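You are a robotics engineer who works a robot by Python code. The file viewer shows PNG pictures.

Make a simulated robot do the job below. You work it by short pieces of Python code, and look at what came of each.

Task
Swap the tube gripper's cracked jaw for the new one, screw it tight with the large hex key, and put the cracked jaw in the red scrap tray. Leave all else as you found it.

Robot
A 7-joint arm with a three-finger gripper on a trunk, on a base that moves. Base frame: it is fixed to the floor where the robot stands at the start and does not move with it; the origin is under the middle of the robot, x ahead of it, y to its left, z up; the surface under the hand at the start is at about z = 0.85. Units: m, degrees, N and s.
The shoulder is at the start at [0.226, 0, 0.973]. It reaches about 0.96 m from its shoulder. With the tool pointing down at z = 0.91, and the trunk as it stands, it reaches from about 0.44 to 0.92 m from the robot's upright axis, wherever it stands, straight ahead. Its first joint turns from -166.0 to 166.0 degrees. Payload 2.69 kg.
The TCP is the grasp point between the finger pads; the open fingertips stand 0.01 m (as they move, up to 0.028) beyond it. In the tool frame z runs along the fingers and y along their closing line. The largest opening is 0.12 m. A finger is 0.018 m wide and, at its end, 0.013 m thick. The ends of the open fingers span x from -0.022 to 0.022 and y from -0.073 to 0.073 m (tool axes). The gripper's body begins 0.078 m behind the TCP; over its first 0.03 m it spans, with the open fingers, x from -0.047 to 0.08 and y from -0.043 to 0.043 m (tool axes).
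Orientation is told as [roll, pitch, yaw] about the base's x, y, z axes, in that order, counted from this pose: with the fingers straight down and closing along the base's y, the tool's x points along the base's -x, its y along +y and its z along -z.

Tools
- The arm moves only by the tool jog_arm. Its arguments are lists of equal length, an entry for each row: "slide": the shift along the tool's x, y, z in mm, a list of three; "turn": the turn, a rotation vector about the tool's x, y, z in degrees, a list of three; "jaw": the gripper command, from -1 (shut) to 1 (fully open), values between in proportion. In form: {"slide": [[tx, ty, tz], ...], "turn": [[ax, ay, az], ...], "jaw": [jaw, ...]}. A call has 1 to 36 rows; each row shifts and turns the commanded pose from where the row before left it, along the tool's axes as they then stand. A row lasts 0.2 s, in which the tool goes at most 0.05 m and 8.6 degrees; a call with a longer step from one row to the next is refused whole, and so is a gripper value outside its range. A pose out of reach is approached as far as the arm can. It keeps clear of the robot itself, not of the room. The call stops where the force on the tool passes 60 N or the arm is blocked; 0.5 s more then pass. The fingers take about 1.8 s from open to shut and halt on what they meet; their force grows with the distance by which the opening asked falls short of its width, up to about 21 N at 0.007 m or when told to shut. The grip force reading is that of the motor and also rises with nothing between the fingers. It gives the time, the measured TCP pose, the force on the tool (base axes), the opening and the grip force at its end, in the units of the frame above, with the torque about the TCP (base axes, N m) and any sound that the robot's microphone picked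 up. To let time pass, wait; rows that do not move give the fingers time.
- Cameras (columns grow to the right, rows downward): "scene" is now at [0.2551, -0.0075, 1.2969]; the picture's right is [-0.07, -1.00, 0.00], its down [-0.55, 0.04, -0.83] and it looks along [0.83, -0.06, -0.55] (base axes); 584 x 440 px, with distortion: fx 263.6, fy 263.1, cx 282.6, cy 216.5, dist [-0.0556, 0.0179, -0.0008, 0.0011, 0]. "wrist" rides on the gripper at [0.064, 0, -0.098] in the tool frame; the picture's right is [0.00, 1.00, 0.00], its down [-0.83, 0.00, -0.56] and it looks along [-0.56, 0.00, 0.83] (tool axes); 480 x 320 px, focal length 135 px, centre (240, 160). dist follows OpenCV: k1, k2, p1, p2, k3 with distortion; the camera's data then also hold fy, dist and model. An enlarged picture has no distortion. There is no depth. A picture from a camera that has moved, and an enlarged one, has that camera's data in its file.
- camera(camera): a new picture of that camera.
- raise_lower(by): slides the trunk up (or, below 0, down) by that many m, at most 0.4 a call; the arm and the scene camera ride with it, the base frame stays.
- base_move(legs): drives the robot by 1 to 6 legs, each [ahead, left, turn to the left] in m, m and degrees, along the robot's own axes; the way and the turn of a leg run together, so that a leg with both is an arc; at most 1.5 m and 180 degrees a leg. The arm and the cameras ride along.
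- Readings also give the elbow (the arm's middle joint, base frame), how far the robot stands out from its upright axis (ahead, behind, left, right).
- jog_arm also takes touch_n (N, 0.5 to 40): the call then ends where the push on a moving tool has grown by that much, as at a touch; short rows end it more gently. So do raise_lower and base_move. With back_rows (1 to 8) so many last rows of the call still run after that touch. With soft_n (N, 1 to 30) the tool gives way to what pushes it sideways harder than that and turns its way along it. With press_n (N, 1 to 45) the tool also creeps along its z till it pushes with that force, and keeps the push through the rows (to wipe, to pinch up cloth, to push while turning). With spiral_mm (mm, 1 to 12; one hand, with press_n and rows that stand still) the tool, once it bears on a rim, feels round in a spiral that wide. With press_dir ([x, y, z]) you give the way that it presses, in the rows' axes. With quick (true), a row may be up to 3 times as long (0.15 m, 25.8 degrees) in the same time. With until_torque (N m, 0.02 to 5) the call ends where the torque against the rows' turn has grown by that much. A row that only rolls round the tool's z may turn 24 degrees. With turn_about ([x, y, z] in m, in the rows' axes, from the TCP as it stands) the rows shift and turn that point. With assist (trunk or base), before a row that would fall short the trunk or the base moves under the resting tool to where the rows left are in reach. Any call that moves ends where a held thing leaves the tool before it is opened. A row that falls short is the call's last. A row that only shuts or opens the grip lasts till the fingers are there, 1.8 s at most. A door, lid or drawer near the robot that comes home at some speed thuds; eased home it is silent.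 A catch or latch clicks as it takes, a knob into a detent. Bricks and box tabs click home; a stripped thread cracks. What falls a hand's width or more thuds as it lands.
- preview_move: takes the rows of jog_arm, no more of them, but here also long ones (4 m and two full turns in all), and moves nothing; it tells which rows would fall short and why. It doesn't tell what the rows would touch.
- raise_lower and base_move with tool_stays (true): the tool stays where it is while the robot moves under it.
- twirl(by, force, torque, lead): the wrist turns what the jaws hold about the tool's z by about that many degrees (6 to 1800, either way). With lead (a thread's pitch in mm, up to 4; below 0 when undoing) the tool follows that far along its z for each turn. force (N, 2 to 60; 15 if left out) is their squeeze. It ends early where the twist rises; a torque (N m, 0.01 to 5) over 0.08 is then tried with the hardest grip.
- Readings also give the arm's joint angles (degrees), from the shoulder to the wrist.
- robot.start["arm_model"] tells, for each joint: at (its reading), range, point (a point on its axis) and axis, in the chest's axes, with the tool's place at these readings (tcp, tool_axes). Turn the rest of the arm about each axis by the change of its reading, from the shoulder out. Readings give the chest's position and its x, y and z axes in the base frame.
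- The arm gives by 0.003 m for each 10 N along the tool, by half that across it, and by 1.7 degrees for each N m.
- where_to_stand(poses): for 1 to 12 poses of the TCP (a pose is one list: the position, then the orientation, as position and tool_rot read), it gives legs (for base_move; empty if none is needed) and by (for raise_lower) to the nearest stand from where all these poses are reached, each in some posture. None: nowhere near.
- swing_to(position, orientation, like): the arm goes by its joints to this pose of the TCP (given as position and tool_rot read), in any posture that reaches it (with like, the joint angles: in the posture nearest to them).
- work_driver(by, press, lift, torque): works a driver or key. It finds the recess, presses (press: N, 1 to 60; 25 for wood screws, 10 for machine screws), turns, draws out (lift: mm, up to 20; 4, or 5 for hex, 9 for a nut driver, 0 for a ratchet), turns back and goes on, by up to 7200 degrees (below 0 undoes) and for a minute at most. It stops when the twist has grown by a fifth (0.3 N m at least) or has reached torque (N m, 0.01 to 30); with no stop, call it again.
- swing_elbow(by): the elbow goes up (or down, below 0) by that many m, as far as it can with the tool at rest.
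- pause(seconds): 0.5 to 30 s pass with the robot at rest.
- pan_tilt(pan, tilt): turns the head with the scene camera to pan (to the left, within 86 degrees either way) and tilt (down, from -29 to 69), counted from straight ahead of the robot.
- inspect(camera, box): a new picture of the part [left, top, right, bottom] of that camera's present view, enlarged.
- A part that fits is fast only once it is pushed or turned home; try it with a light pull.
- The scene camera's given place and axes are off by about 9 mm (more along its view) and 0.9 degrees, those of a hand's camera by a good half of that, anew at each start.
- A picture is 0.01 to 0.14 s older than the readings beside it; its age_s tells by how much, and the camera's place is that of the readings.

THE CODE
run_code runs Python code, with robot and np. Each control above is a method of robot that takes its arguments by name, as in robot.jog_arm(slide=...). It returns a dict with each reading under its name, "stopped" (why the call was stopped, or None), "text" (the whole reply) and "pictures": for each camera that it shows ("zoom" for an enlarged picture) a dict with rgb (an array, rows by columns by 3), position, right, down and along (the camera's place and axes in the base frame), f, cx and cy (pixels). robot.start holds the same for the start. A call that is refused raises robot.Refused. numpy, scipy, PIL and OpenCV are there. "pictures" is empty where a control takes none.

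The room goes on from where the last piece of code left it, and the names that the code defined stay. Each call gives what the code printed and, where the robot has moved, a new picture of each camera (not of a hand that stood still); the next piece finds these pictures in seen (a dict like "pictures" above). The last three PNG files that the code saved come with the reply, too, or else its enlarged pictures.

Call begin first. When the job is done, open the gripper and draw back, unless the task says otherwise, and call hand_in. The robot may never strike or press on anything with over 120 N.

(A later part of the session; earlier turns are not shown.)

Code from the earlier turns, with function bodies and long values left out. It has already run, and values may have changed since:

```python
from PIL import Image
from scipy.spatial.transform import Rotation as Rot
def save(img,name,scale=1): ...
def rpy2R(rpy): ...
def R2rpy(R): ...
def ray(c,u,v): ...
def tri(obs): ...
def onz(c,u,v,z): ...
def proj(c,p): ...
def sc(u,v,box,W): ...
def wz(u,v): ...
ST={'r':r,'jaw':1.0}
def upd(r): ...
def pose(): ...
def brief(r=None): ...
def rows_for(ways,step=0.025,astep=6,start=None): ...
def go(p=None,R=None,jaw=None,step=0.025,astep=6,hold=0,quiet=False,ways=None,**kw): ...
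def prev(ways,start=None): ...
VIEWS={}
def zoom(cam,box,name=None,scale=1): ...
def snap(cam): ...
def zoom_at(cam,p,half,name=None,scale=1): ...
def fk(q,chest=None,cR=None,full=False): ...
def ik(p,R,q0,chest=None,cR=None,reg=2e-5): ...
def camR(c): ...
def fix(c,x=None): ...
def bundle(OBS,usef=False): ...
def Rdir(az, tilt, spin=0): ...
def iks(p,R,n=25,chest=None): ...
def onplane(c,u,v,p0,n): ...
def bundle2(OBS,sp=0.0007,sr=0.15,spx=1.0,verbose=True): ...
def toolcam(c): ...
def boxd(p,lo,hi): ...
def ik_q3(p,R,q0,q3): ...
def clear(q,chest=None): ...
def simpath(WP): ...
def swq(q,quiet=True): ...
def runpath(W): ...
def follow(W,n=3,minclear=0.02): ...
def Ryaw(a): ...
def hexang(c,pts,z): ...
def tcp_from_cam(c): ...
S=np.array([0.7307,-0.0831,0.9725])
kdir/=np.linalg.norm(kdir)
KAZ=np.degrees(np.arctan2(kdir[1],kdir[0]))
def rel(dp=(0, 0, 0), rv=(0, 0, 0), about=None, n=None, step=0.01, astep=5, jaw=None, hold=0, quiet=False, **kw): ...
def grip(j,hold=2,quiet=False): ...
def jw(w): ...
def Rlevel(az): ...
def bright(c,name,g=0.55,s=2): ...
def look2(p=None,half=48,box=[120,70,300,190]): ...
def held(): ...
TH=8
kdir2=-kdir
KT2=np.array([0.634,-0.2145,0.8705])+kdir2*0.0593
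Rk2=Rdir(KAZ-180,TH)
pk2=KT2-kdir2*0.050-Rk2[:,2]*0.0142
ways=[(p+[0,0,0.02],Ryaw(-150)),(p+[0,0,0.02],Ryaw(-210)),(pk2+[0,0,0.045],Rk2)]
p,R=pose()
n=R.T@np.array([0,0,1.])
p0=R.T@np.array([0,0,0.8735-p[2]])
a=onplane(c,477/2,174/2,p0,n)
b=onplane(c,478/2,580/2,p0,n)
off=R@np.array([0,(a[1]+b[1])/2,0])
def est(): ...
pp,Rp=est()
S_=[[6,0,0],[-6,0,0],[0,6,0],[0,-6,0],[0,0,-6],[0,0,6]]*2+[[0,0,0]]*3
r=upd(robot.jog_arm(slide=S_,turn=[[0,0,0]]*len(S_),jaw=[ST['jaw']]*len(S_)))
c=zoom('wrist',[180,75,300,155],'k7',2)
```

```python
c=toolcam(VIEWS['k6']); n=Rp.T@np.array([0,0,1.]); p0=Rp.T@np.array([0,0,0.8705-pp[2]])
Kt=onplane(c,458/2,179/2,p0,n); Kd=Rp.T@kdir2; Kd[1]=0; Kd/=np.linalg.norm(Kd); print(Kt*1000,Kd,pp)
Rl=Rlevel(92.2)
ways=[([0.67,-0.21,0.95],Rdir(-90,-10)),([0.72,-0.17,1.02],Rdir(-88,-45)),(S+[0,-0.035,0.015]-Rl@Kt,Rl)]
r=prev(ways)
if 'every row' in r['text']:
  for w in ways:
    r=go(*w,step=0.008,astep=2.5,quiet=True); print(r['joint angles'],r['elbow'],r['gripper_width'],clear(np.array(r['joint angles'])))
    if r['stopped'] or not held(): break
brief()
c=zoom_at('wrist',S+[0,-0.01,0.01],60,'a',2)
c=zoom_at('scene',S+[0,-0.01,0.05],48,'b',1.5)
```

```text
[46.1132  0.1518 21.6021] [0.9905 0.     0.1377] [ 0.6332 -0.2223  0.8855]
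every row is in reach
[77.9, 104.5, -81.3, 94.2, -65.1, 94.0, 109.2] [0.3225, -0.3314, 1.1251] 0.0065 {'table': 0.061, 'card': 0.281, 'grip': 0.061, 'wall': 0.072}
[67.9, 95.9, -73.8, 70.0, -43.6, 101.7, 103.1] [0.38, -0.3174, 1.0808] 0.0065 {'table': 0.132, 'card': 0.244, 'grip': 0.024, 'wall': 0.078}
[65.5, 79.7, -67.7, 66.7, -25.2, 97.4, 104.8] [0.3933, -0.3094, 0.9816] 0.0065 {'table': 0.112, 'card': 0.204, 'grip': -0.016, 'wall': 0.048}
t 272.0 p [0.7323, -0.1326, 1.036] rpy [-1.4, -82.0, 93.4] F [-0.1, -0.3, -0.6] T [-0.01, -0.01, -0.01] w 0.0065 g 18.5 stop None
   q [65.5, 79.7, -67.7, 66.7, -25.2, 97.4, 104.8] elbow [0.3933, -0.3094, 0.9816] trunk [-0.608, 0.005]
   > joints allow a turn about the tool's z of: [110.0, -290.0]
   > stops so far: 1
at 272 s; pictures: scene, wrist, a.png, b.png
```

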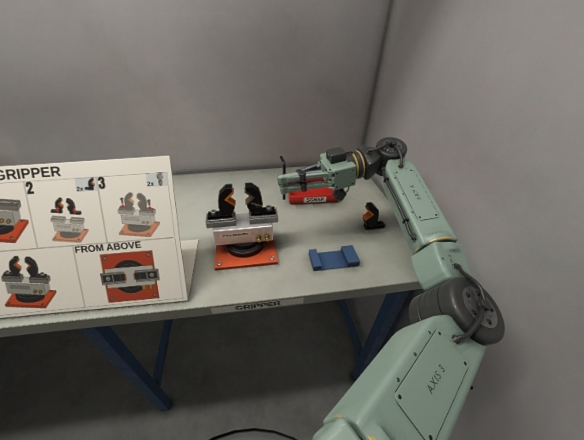

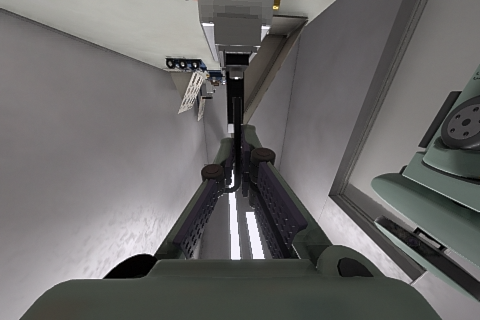

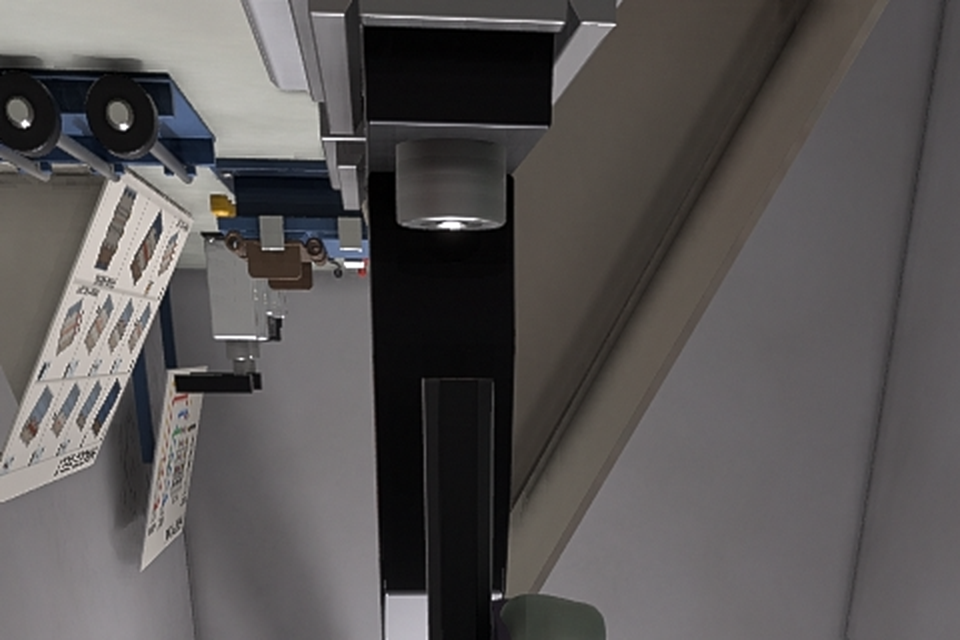

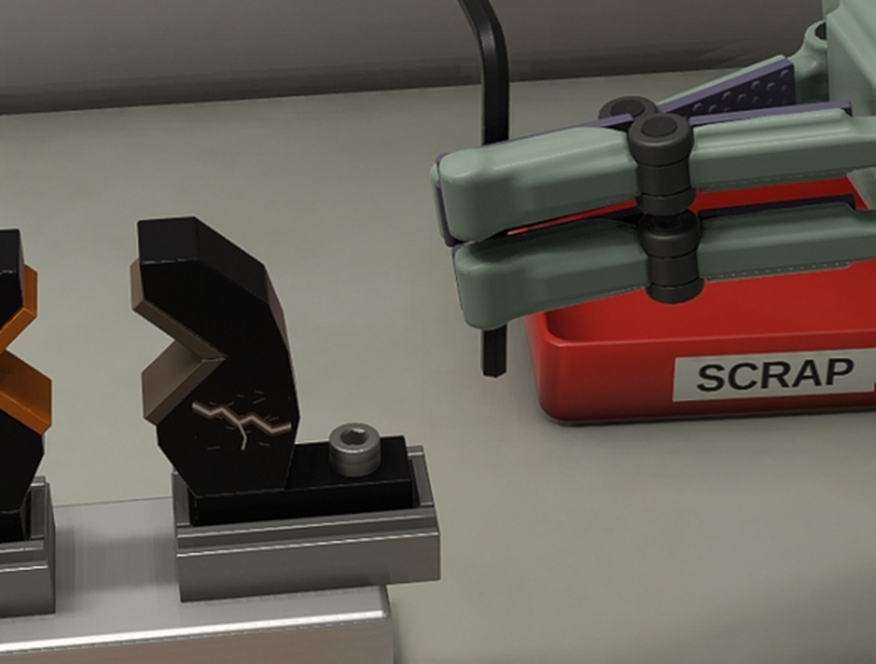

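```python
p,R=est(); tip=p+R@Kt; print(tip,R@Kd)
rel(S+[0,0,0.004]-tip,step=0.004,hold=3,touch_n=4)
def align_views(Sx=None):
    Sx=S if Sx is None else Sx
    c=zoom_at('wrist',Sx+[0,0,0.002],24,'aw',2)
    d=zoom_at('scene',Sx+[0,0,0.004],20,'as',1.5)
align_views()
```

```text
[ 0.7315 -0.1183  0.9876] [ 0.0031 -0.0016 -1.    ]
t 274.7 p [0.7304, -0.0983, 1.0256] rpy [-1.5, -82.0, 93.4] F [-0.7, -0.1, -0.2] T [-0.02, 0.02, -0.02] w 0.0065 g 18.2 stop None
   q [66.1, 77.7, -68.8, 73.4, -26.3, 92.0, 105.8] elbow [0.3866, -0.3094, 0.9685] trunk [-0.608, 0.005]
   > mean force: [0.31, -0.17, -0.76]
   > joints allow a turn about the tool's z of: [110.0, -300.0]
   > stops so far: 1
at 275 s; pictures: scene, wrist, aw.png, as.png
```

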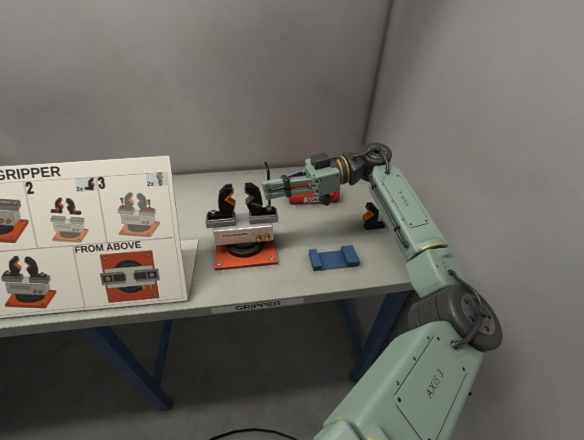

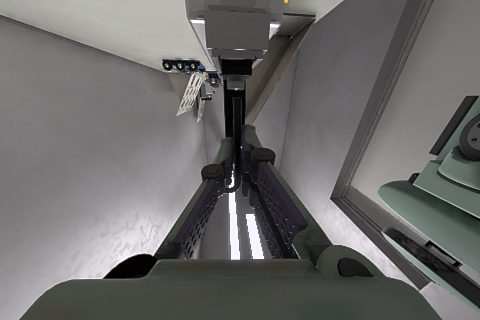

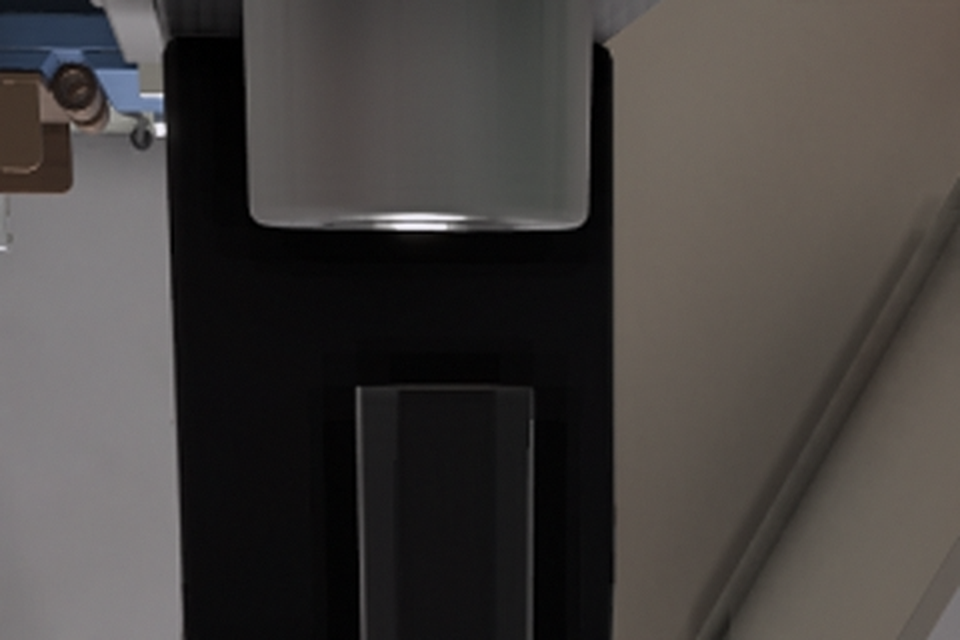

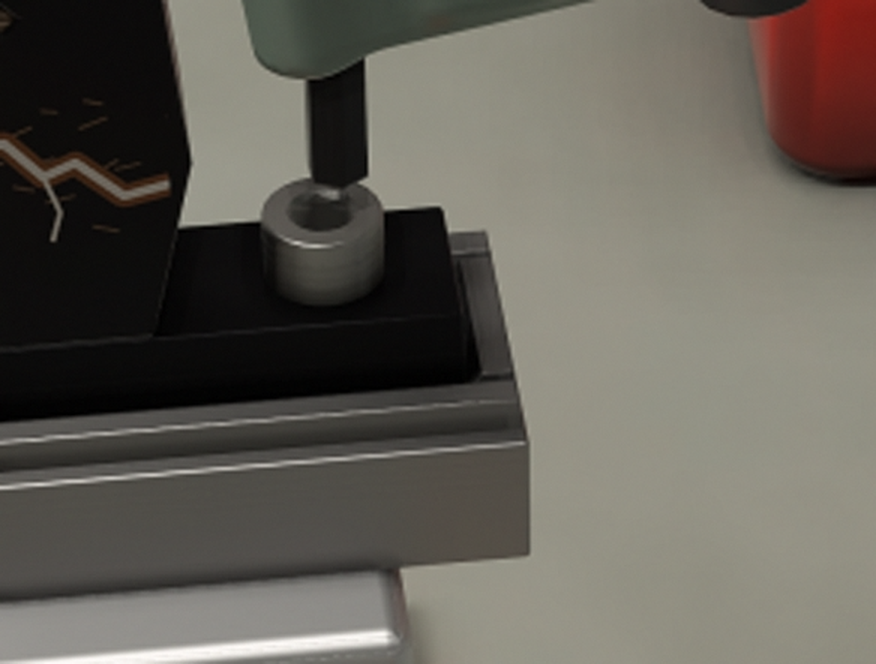

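```python
rel([0.001,0.0016,-0.004],n=4,hold=3)
align_views()
```

```text
t 276.2 p [0.7315, -0.0968, 1.0208] rpy [-1.4, -82.0, 93.4] F [0.4, -0.7, -0.4] T [0.01, 0.01, 0.0] w 0.0065 g 17.8 stop None
   q [66.1, 77.4, -69.0, 73.7, -26.6, 91.7, 105.6] elbow [0.3874, -0.3129, 0.9657] trunk [-0.608, 0.005]
   > mean force: [0.29, -0.05, -0.26]
   > joints allow a turn about the tool's z of: [110.0, -300.0]
   > stops so far: 1
at 276 s; pictures: scene, wrist, aw.png, as.png
```

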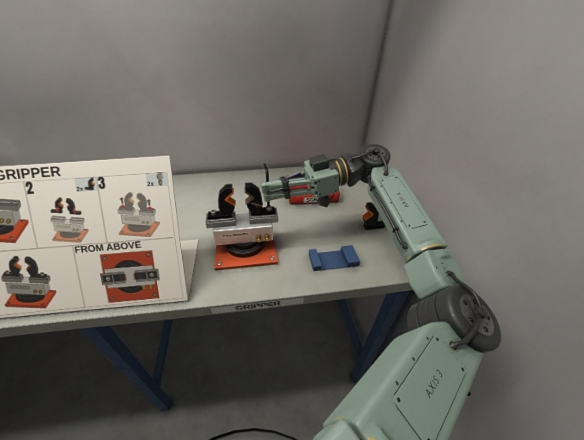

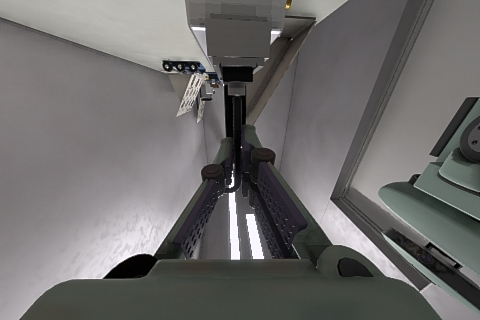

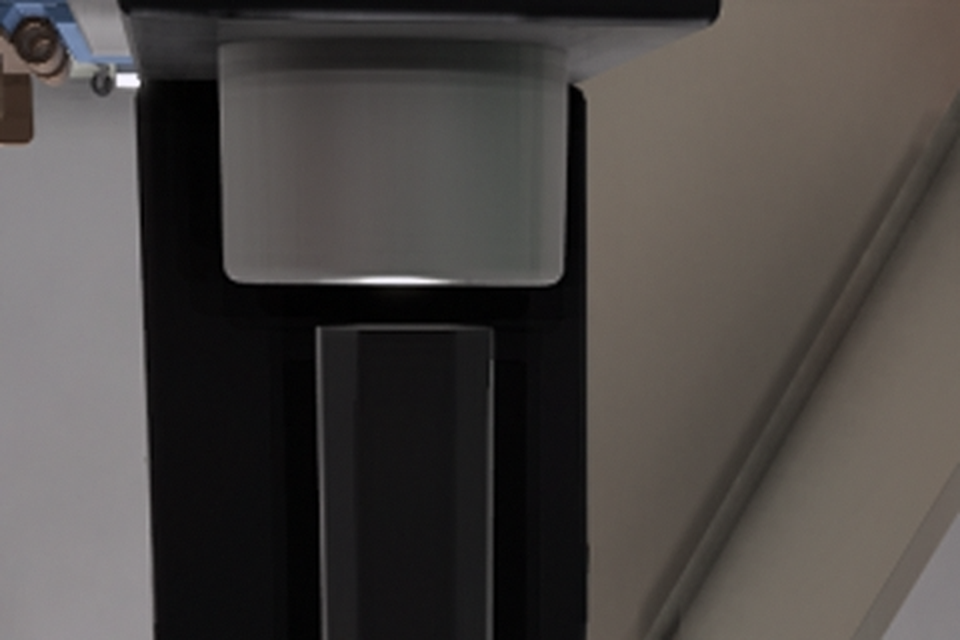

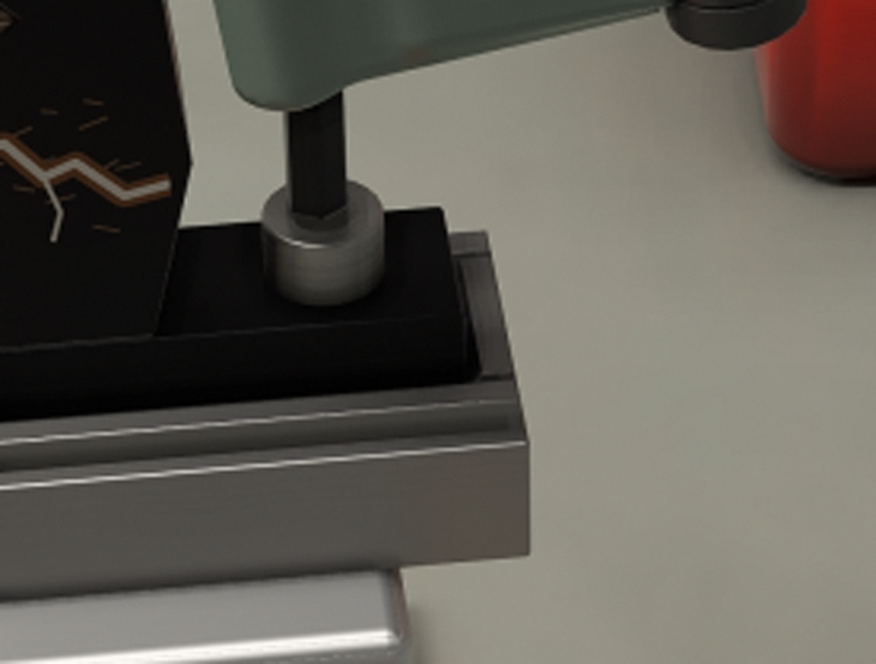

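```python
rel([0.0004,-0.0005,-0.0006],n=2,hold=3,quiet=True)
align_views(); Image.open('aw.png').resize((480,320)).save('a.png')
r=rel([0,0,-0.007],step=0.0005,touch_n=4)
align_views()
```

```text
t 280.3 p [0.7307, -0.0969, 1.0151] rpy [-1.6, -82.0, 93.5] F [1.1, 0.4, 2.4] T [0.05, 0.01, 0.01] w 0.0065 g 18.6 stop None
   q [66.1, 76.9, -69.3, 73.4, -26.9, 91.8, 105.0] elbow [0.3861, -0.31, 0.9642] trunk [-0.608, 0.005]
   > joints allow a turn about the tool's z of: [110.0, -300.0]
   > stops so far: 1
at 280 s; pictures: scene, wrist, a.png, aw.png, as.png
```

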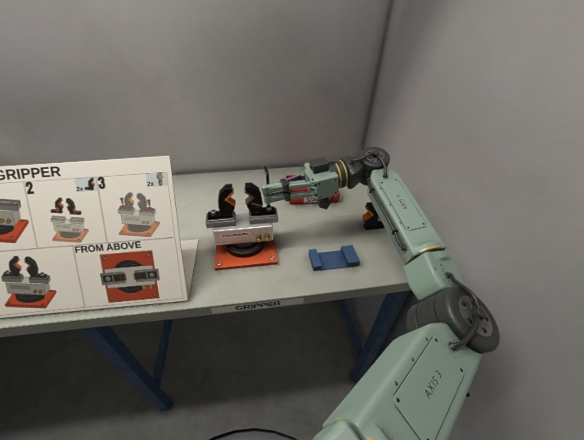

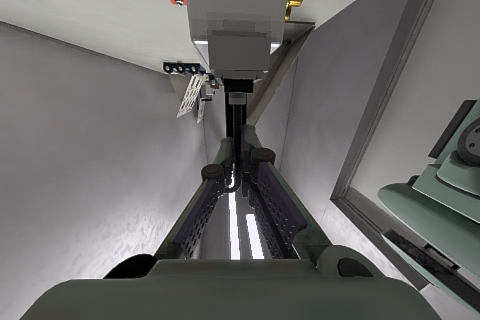

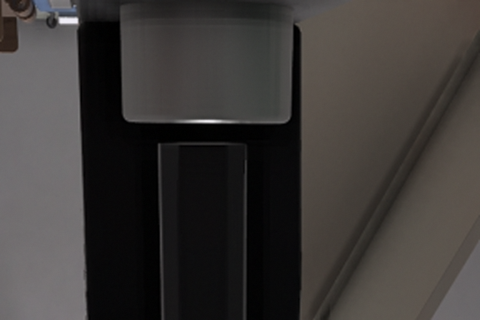

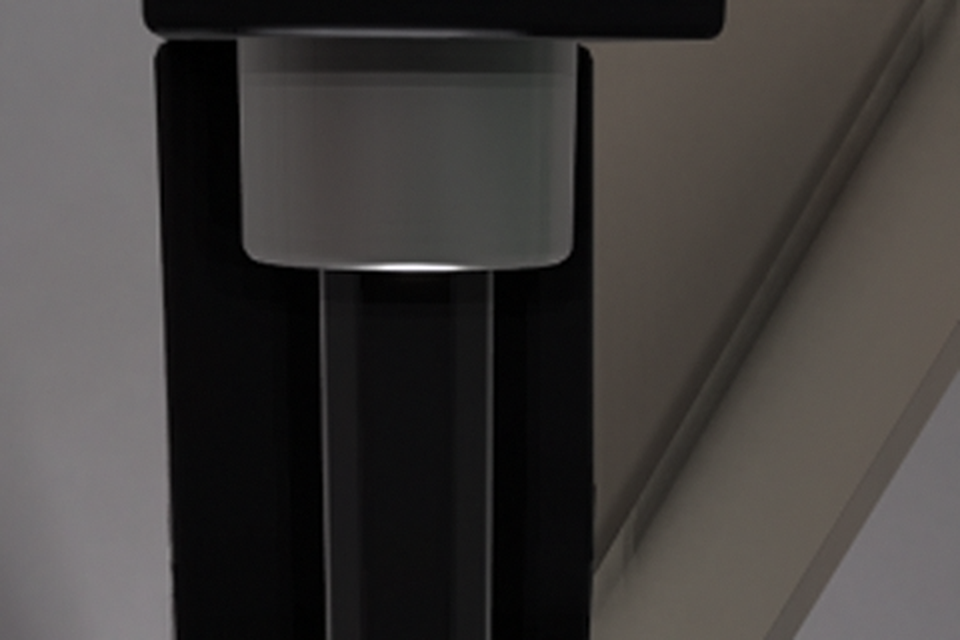

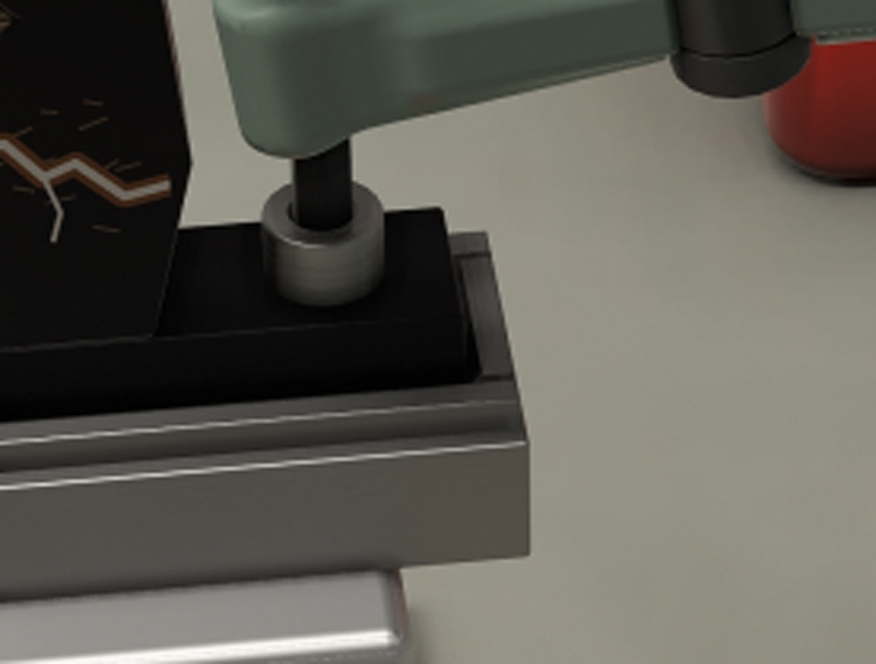

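```python
r=rel([0,0,-0.001],n=2,hold=4)
INS=est(); print(INS[0]+INS[1]@Kt)
r=rel([0,0,0.001],n=2,hold=4)
grip(jw(0.0105),4)
r=upd(robot.pause(seconds=2))
c=zoom_at('wrist',S+[0,0,0.03],70,'a',2)
c=zoom_at('scene',S+[0,0,0.05],48,'b',1.5)
```

```text
t 281.6 p [0.7305, -0.097, 1.015] rpy [-2.3, -82.2, 94.3] F [0.7, -0.5, 5.1] T [0.08, 0.0, -0.03] w 0.0065 g 18.0 stop None
   q [66.1, 76.7, -69.3, 73.5, -26.8, 91.8, 104.9] elbow [0.3883, -0.3124, 0.9668] trunk [-0.608, 0.005]
   > mean force: [0.63, -0.15, 5.17]
   > joints allow a turn about the tool's z of: [110.0, -300.0]
   > stops so far: 1
[ 0.7312 -0.0816  0.9668]
t 282.9 p [0.7309, -0.0969, 1.015] rpy [-0.8, -82.3, 93.0] F [-0.7, 0.3, 1.8] T [0.05, 0.05, 0.03] w 0.0065 g 18.4 stop None
   q [66.0, 76.9, -69.4, 73.2, -26.8, 92.0, 105.0] elbow [0.3865, -0.3077, 0.9627] trunk [-0.608, 0.005]
   > mean force: [-1.24, 0.1, 2.54]
   > joints allow a turn about the tool's z of: [110.0, -300.0]
   > stops so far: 1
t 284.1 p [0.7312, -0.0972, 1.0133] rpy [-0.8, -82.3, 93.0] F [0.5, -0.1, -0.1] T [0.01, -0.02, -0.01] w 0.0108 g 0.1 stop None
   q [66.0, 76.8, -69.4, 73.3, -26.9, 92.0, 105.0] elbow [0.389, -0.311, 0.9621] trunk [-0.608, 0.005]
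   > mean force: [-0.21, -0.02, 0.67]
   > joints allow a turn about the tool's z of: [110.0, -300.0]
   > stops so far: 1
at 286 s; pictures: scene, wrist, a.png, b.png
```

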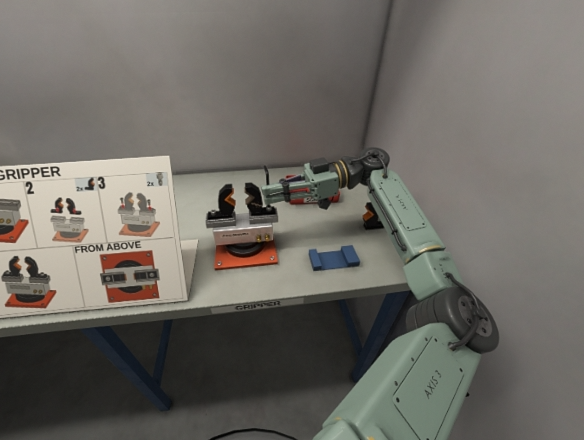

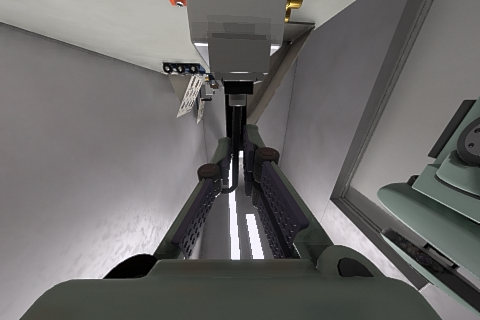

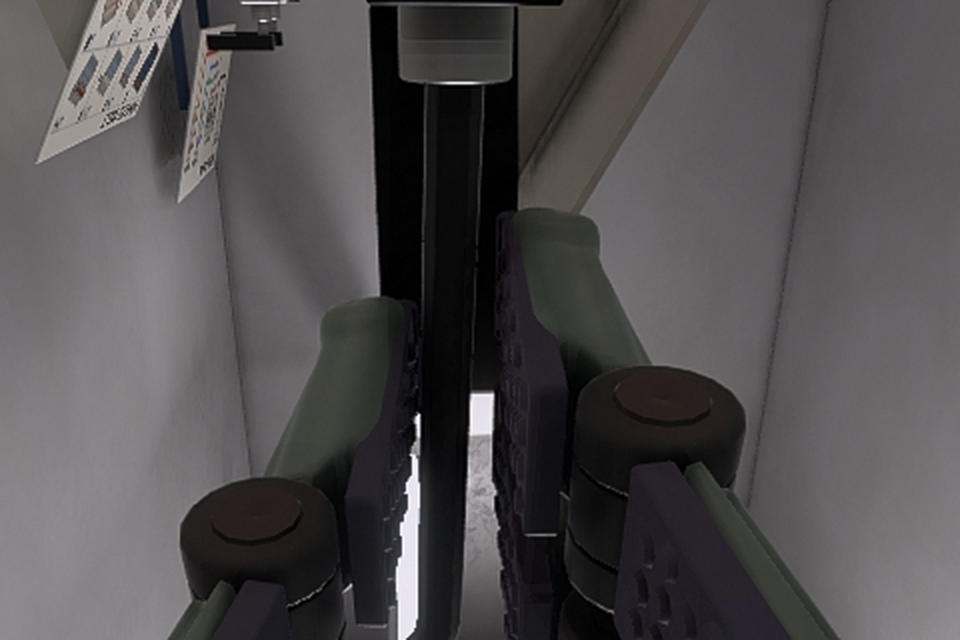

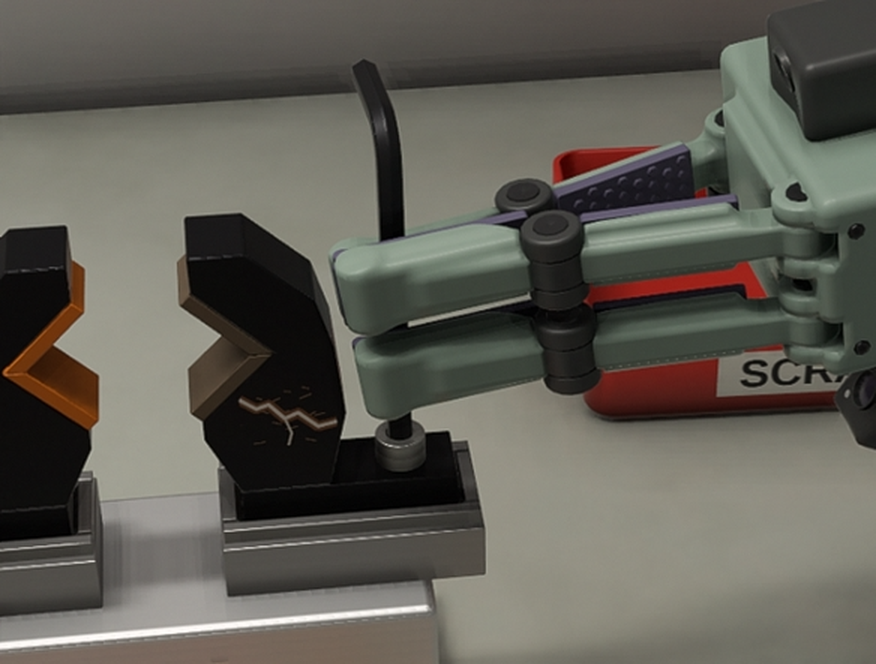

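```python
ims=[]
for w in (0.014,0.018):
    grip(jw(w),4,quiet=True); r=upd(robot.pause(seconds=1.5))
    c=zoom('wrist',[150,85,330,205]); ims.append((c['rgb']/255.)**0.6*255)
save(np.hstack(ims),'a.png',1.5)
```

```text
at 291 s; pictures: scene, wrist, a.png
```

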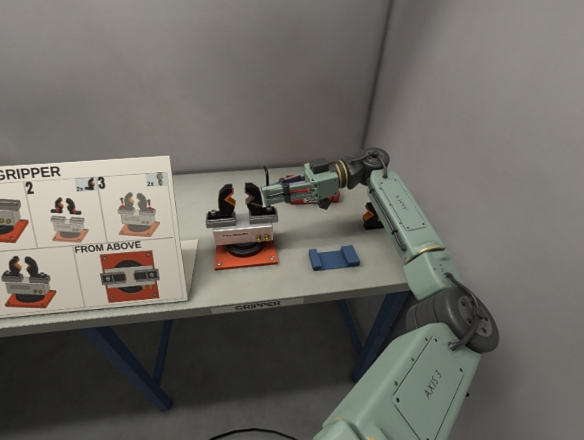

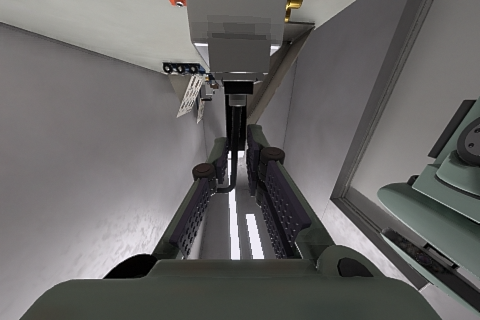

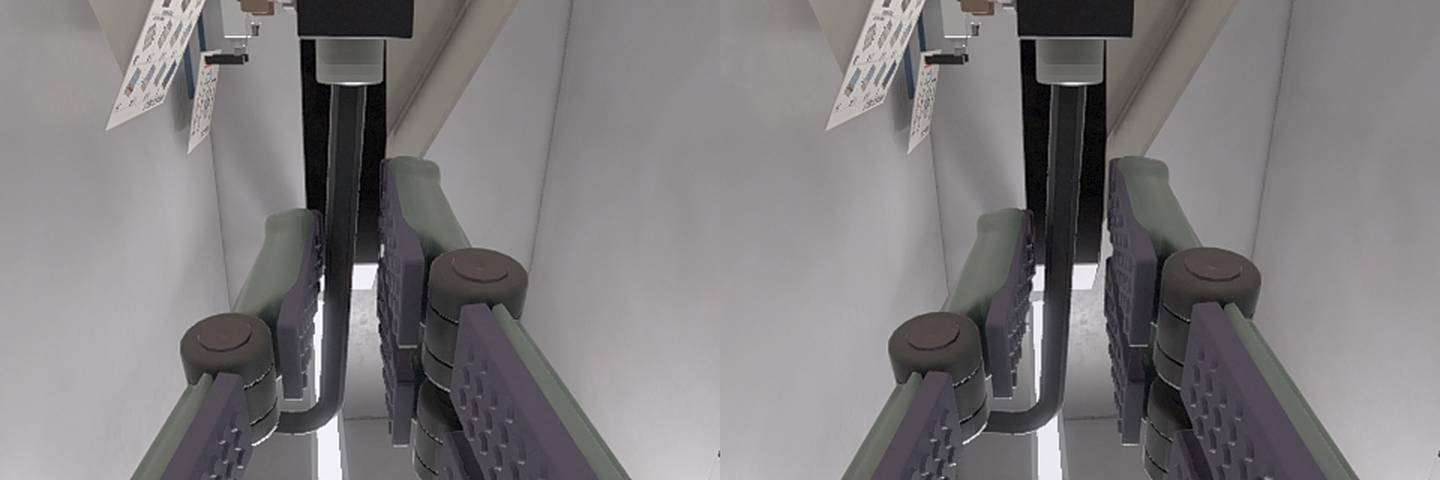

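```python
ims=[]
grip(jw(0.024),4,quiet=True)
for t in (1,8):
    r=upd(robot.pause(seconds=t))
    c=zoom('wrist',[150,85,330,205]); ims.append((c['rgb']/255.)**0.6*255)
save(np.hstack(ims),'a.png',1.5)
```

```text
at 302 s; pictures: scene, wrist, a.png
```

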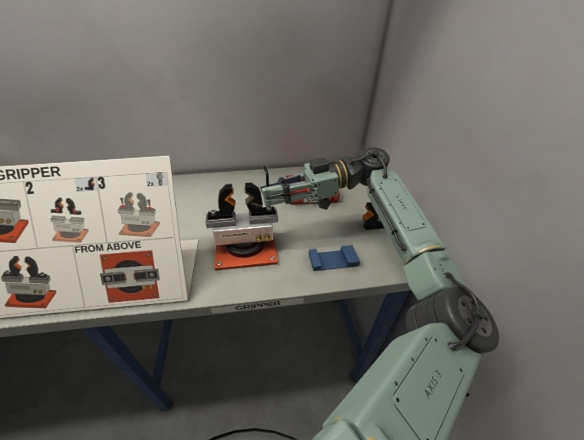

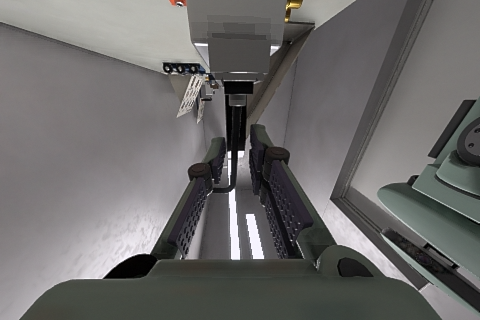

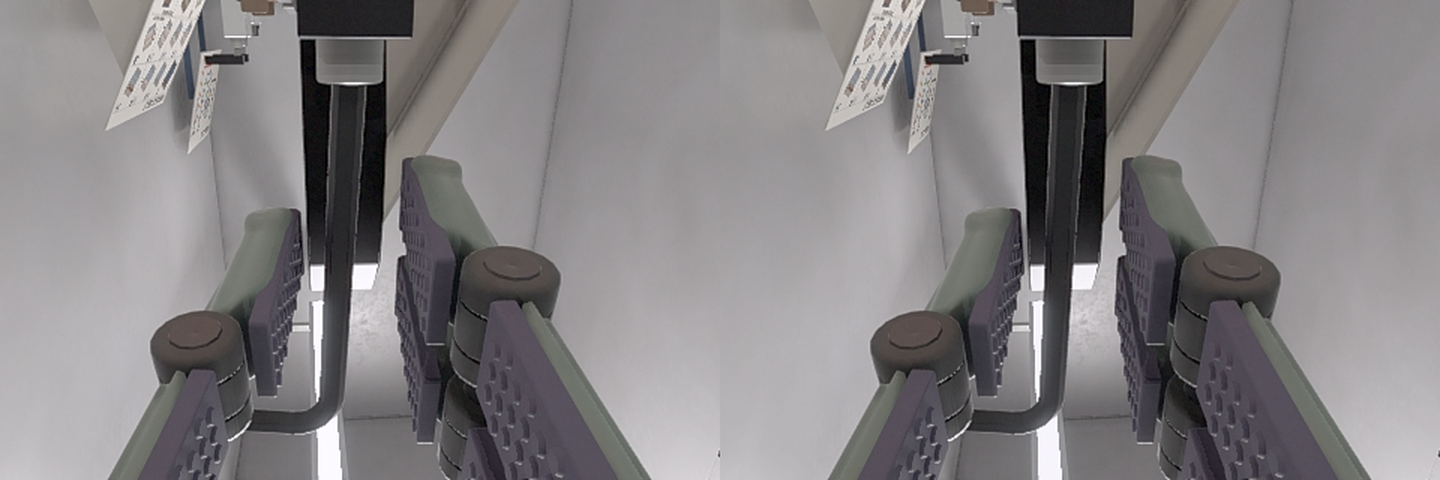

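```python
rel([0.0015,-0.045,0],step=0.005,quiet=True)
p,R=pose()
ways=[([0.73,-0.17,1.09],Rdir(-88,-45)),([0.735,-0.14,1.11],Ryaw(120)),([0.742,-0.083,1.108],Ryaw(182.2))]
r=prev(ways)
if 'every row' in r['text']: go(ways=ways,step=0.015,astep=5,hold=3,jaw=jw(0.03))
c=zoom_at('wrist',S+[0.015,0,0.07],60,'a',2)
c=zoom_at('scene',S+[0,0,0.07],48,'b',1.5)
```

```text
every row is in reach
t 310.9 p [0.7411, -0.0822, 1.1074] rpy [0.3, -0.1, -177.7] F [0.8, -0.2, 0.1] T [-0.02, 0.0, -0.02] w 0.0301 g 0.1 stop None
   q [50.2, 114.1, -71.1, 74.6, -70.2, 113.3, 30.1] elbow [0.4479, -0.2268, 1.1912] trunk [-0.608, 0.005]
   > mean force: [-0.35, 0.08, -0.03]
   > joints allow a turn about the tool's z of: [140.0, -200.0]
   > stops so far: 1
at 311 s; pictures: scene, wrist, a.png, b.png
```

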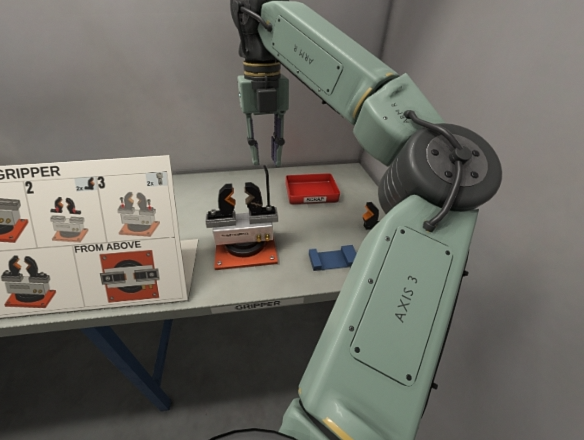

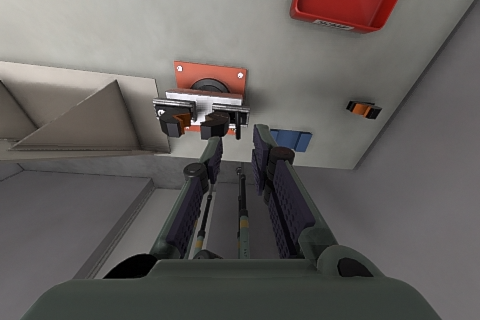

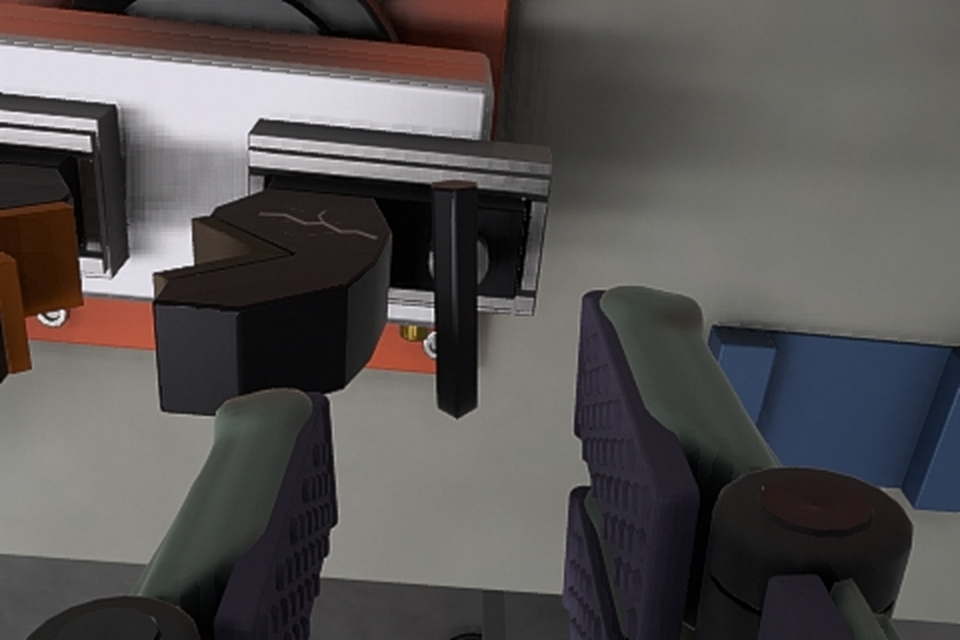

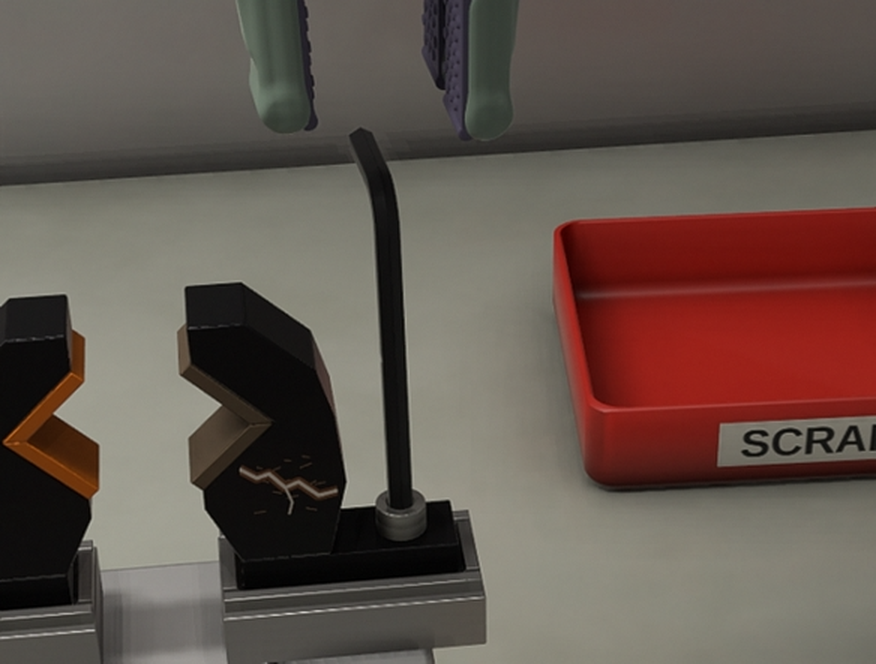

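```python
TIP=np.array([S[0],S[1],0.9672]); Kb=np.array([-0.0065,0,0.101])
Rg=Rdir(2.2,-2.3)
def goto_est(pt,Rt,**kw):
    p,R=est(); rv=Rot.from_matrix(Rt@R.T).as_rotvec(degrees=True)
    return rel(np.array(pt)-p,rv,**kw)
goto_est(TIP-Rg@Kb+[0,0,0.015],Rg,step=0.005,jaw=jw(0.022),touch_n=3,quiet=True)
goto_est(TIP-Rg@Kb,Rg,step=0.003,touch_n=3,hold=2)
grip(jw(0.012),2,quiet=True)
c=zoom_at('wrist',S+[0.015,0,0.085],48,'a',2)
c=zoom_at('scene',S+[0,0,0.06],48,'b',1.5)
c=toolcam(VIEWS['a']);print([proj(c,Kb+v)*2 for v in ([0.0335,0,-0.0932],[0,0,-0.0932],[0,0,0])])
```

```text
t 314.0 p [0.7401, -0.0829, 1.0673] rpy [0.3, -2.3, -177.8] F [-0.4, -0.5, 0.1] T [0.0, -0.01, 0.01] w 0.022 g 0.1 stop None
   q [51.0, 111.1, -73.3, 78.0, -70.7, 111.7, 31.4] elbow [0.452, -0.2385, 1.1691] trunk [-0.608, 0.005]
   > mean force: [-0.28, 0.24, -0.15]
   > joints allow a turn about the tool's z of: [140.0, -200.0]
   > stops so far: 1
[array([449.3099, 127.2326]), array([450.6085, 473.6571]), array([457.8143, 119.056 ])]
at 315 s; pictures: scene, wrist, a.png, b.png
```

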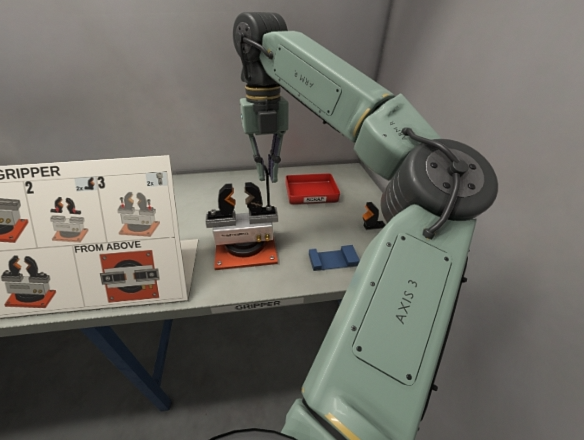

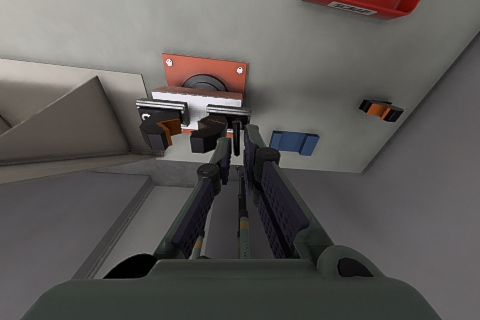

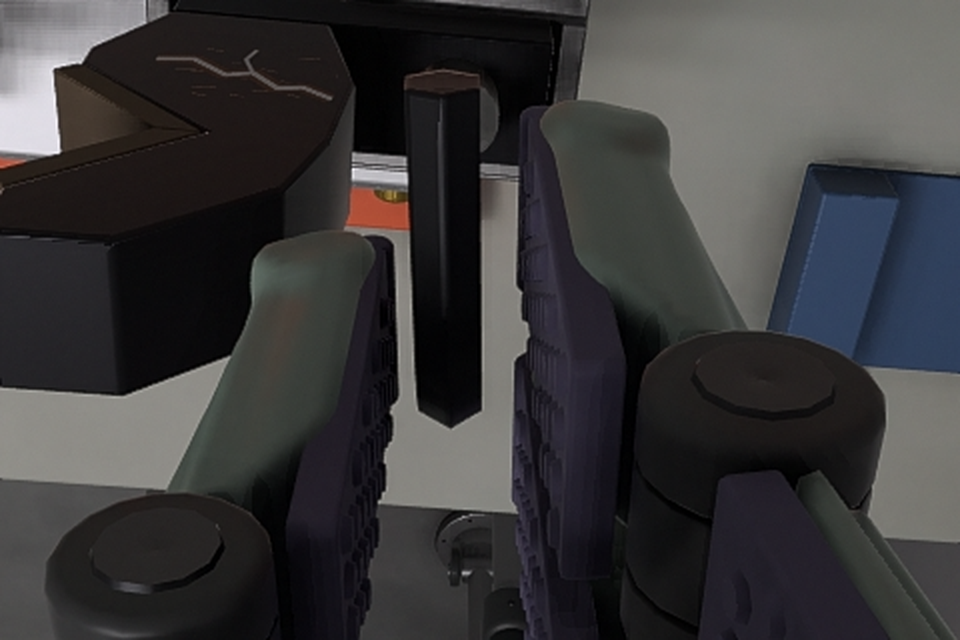

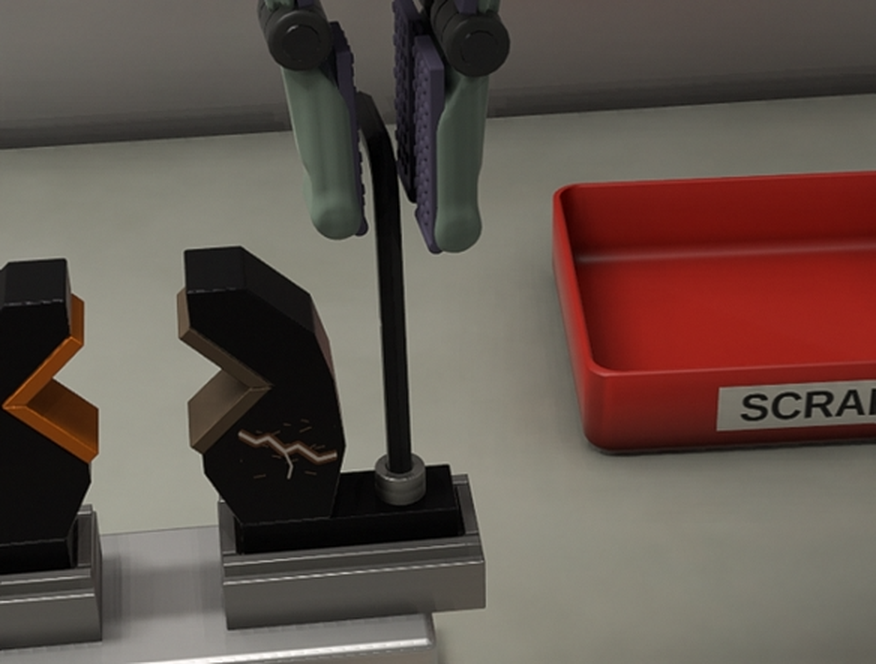

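```python
c=VIEWS['b']; cw=fix(VIEWS['a'])
for lean in (0,2.3,4.6):
    Rk_=Rdir(2.2,-lean)
    e=TIP+Rk_@np.array([0.0335,0,-0.0932]); et=TIP+Rk_@np.array([0.0335,0,-0.0967])
    print(lean,(proj(c,et)-proj(c,S))*1.5, proj(cw,e)*2, proj(cw,S)*2,proj(cw,TIP+Rk_@np.array([0,0,-0.0932]))*2)
print(est())
```

```text
0 [ -32.7378 -373.5339] [443.4912 152.7474] [451.3652 120.2312] [446.0317 485.9517]
2.3 [ -35.2972 -375.7084] [443.3416 101.0819] [451.3652 120.2312] [445.7956 453.5438]
4.6 [ -37.7634 -377.196 ] [443.2146  48.458 ] [451.3652 120.2312] [445.5666 419.108 ]
(array([ 0.7397, -0.0831,  1.0679]), array([[ 0.9985,  0.0382, -0.0391],
       [ 0.038 , -0.9993, -0.0068],
       [-0.0393,  0.0053, -0.9992]]))
at 315 s; pictures: none, as the robot has not moved
```

```python
rel([0.0028,0.0007,0],[0,0.9,0],n=2,hold=3,quiet=True)
grip(-1,5)
def straighten(Kb,n=6,**kw):
    p,R=est(); z=R[:,2]; rv=np.degrees(np.cross(z,[0,0,-1.]))
    return rel([0,0,0],rv,about=Kb,n=n,hold=4,**kw)
straighten(Kb)
p,R=est();print(p+R@Kb)
c=zoom_at('wrist',S+[0.015,0,0.085],48,'a',2)
c=zoom_at('scene',S+[0,0,0.06],48,'b',1.5)
```

```text
t 317.5 p [0.7427, -0.0826, 1.0674] rpy [0.2, -3.2, -177.8] F [0.4, -0.4, -0.4] T [-0.04, 0.02, 0.0] w 0.006 g 20.3 stop None
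   q [50.0, 111.2, -73.8, 76.4, -70.4, 112.5, 30.9] elbow [0.4524, -0.2349, 1.1711] trunk [-0.608, 0.005]
   > mean force: [-0.04, -0.24, 0.23]
   > joints allow a turn about the tool's z of: [140.0, -200.0]
   > stops so far: 1
t 319.6 p [0.7375, -0.0822, 1.0683] rpy [0.3, 0.0, -177.8] F [1.3, -0.9, -0.2] T [0.02, -0.04, 0.0] w 0.006 g 20.3 stop None
   q [52.8, 110.9, -72.1, 81.0, -71.1, 109.9, 32.4] elbow [0.4441, -0.2444, 1.169] trunk [-0.608, 0.005]
   > mean force: [0.06, 0.04, 0.1]
   > joints allow a turn about the tool's z of: [140.0, -200.0]
   > stops so far: 1
[ 0.7308 -0.0829  0.968 ]
at 320 s; pictures: scene, wrist, a.png, b.png
```

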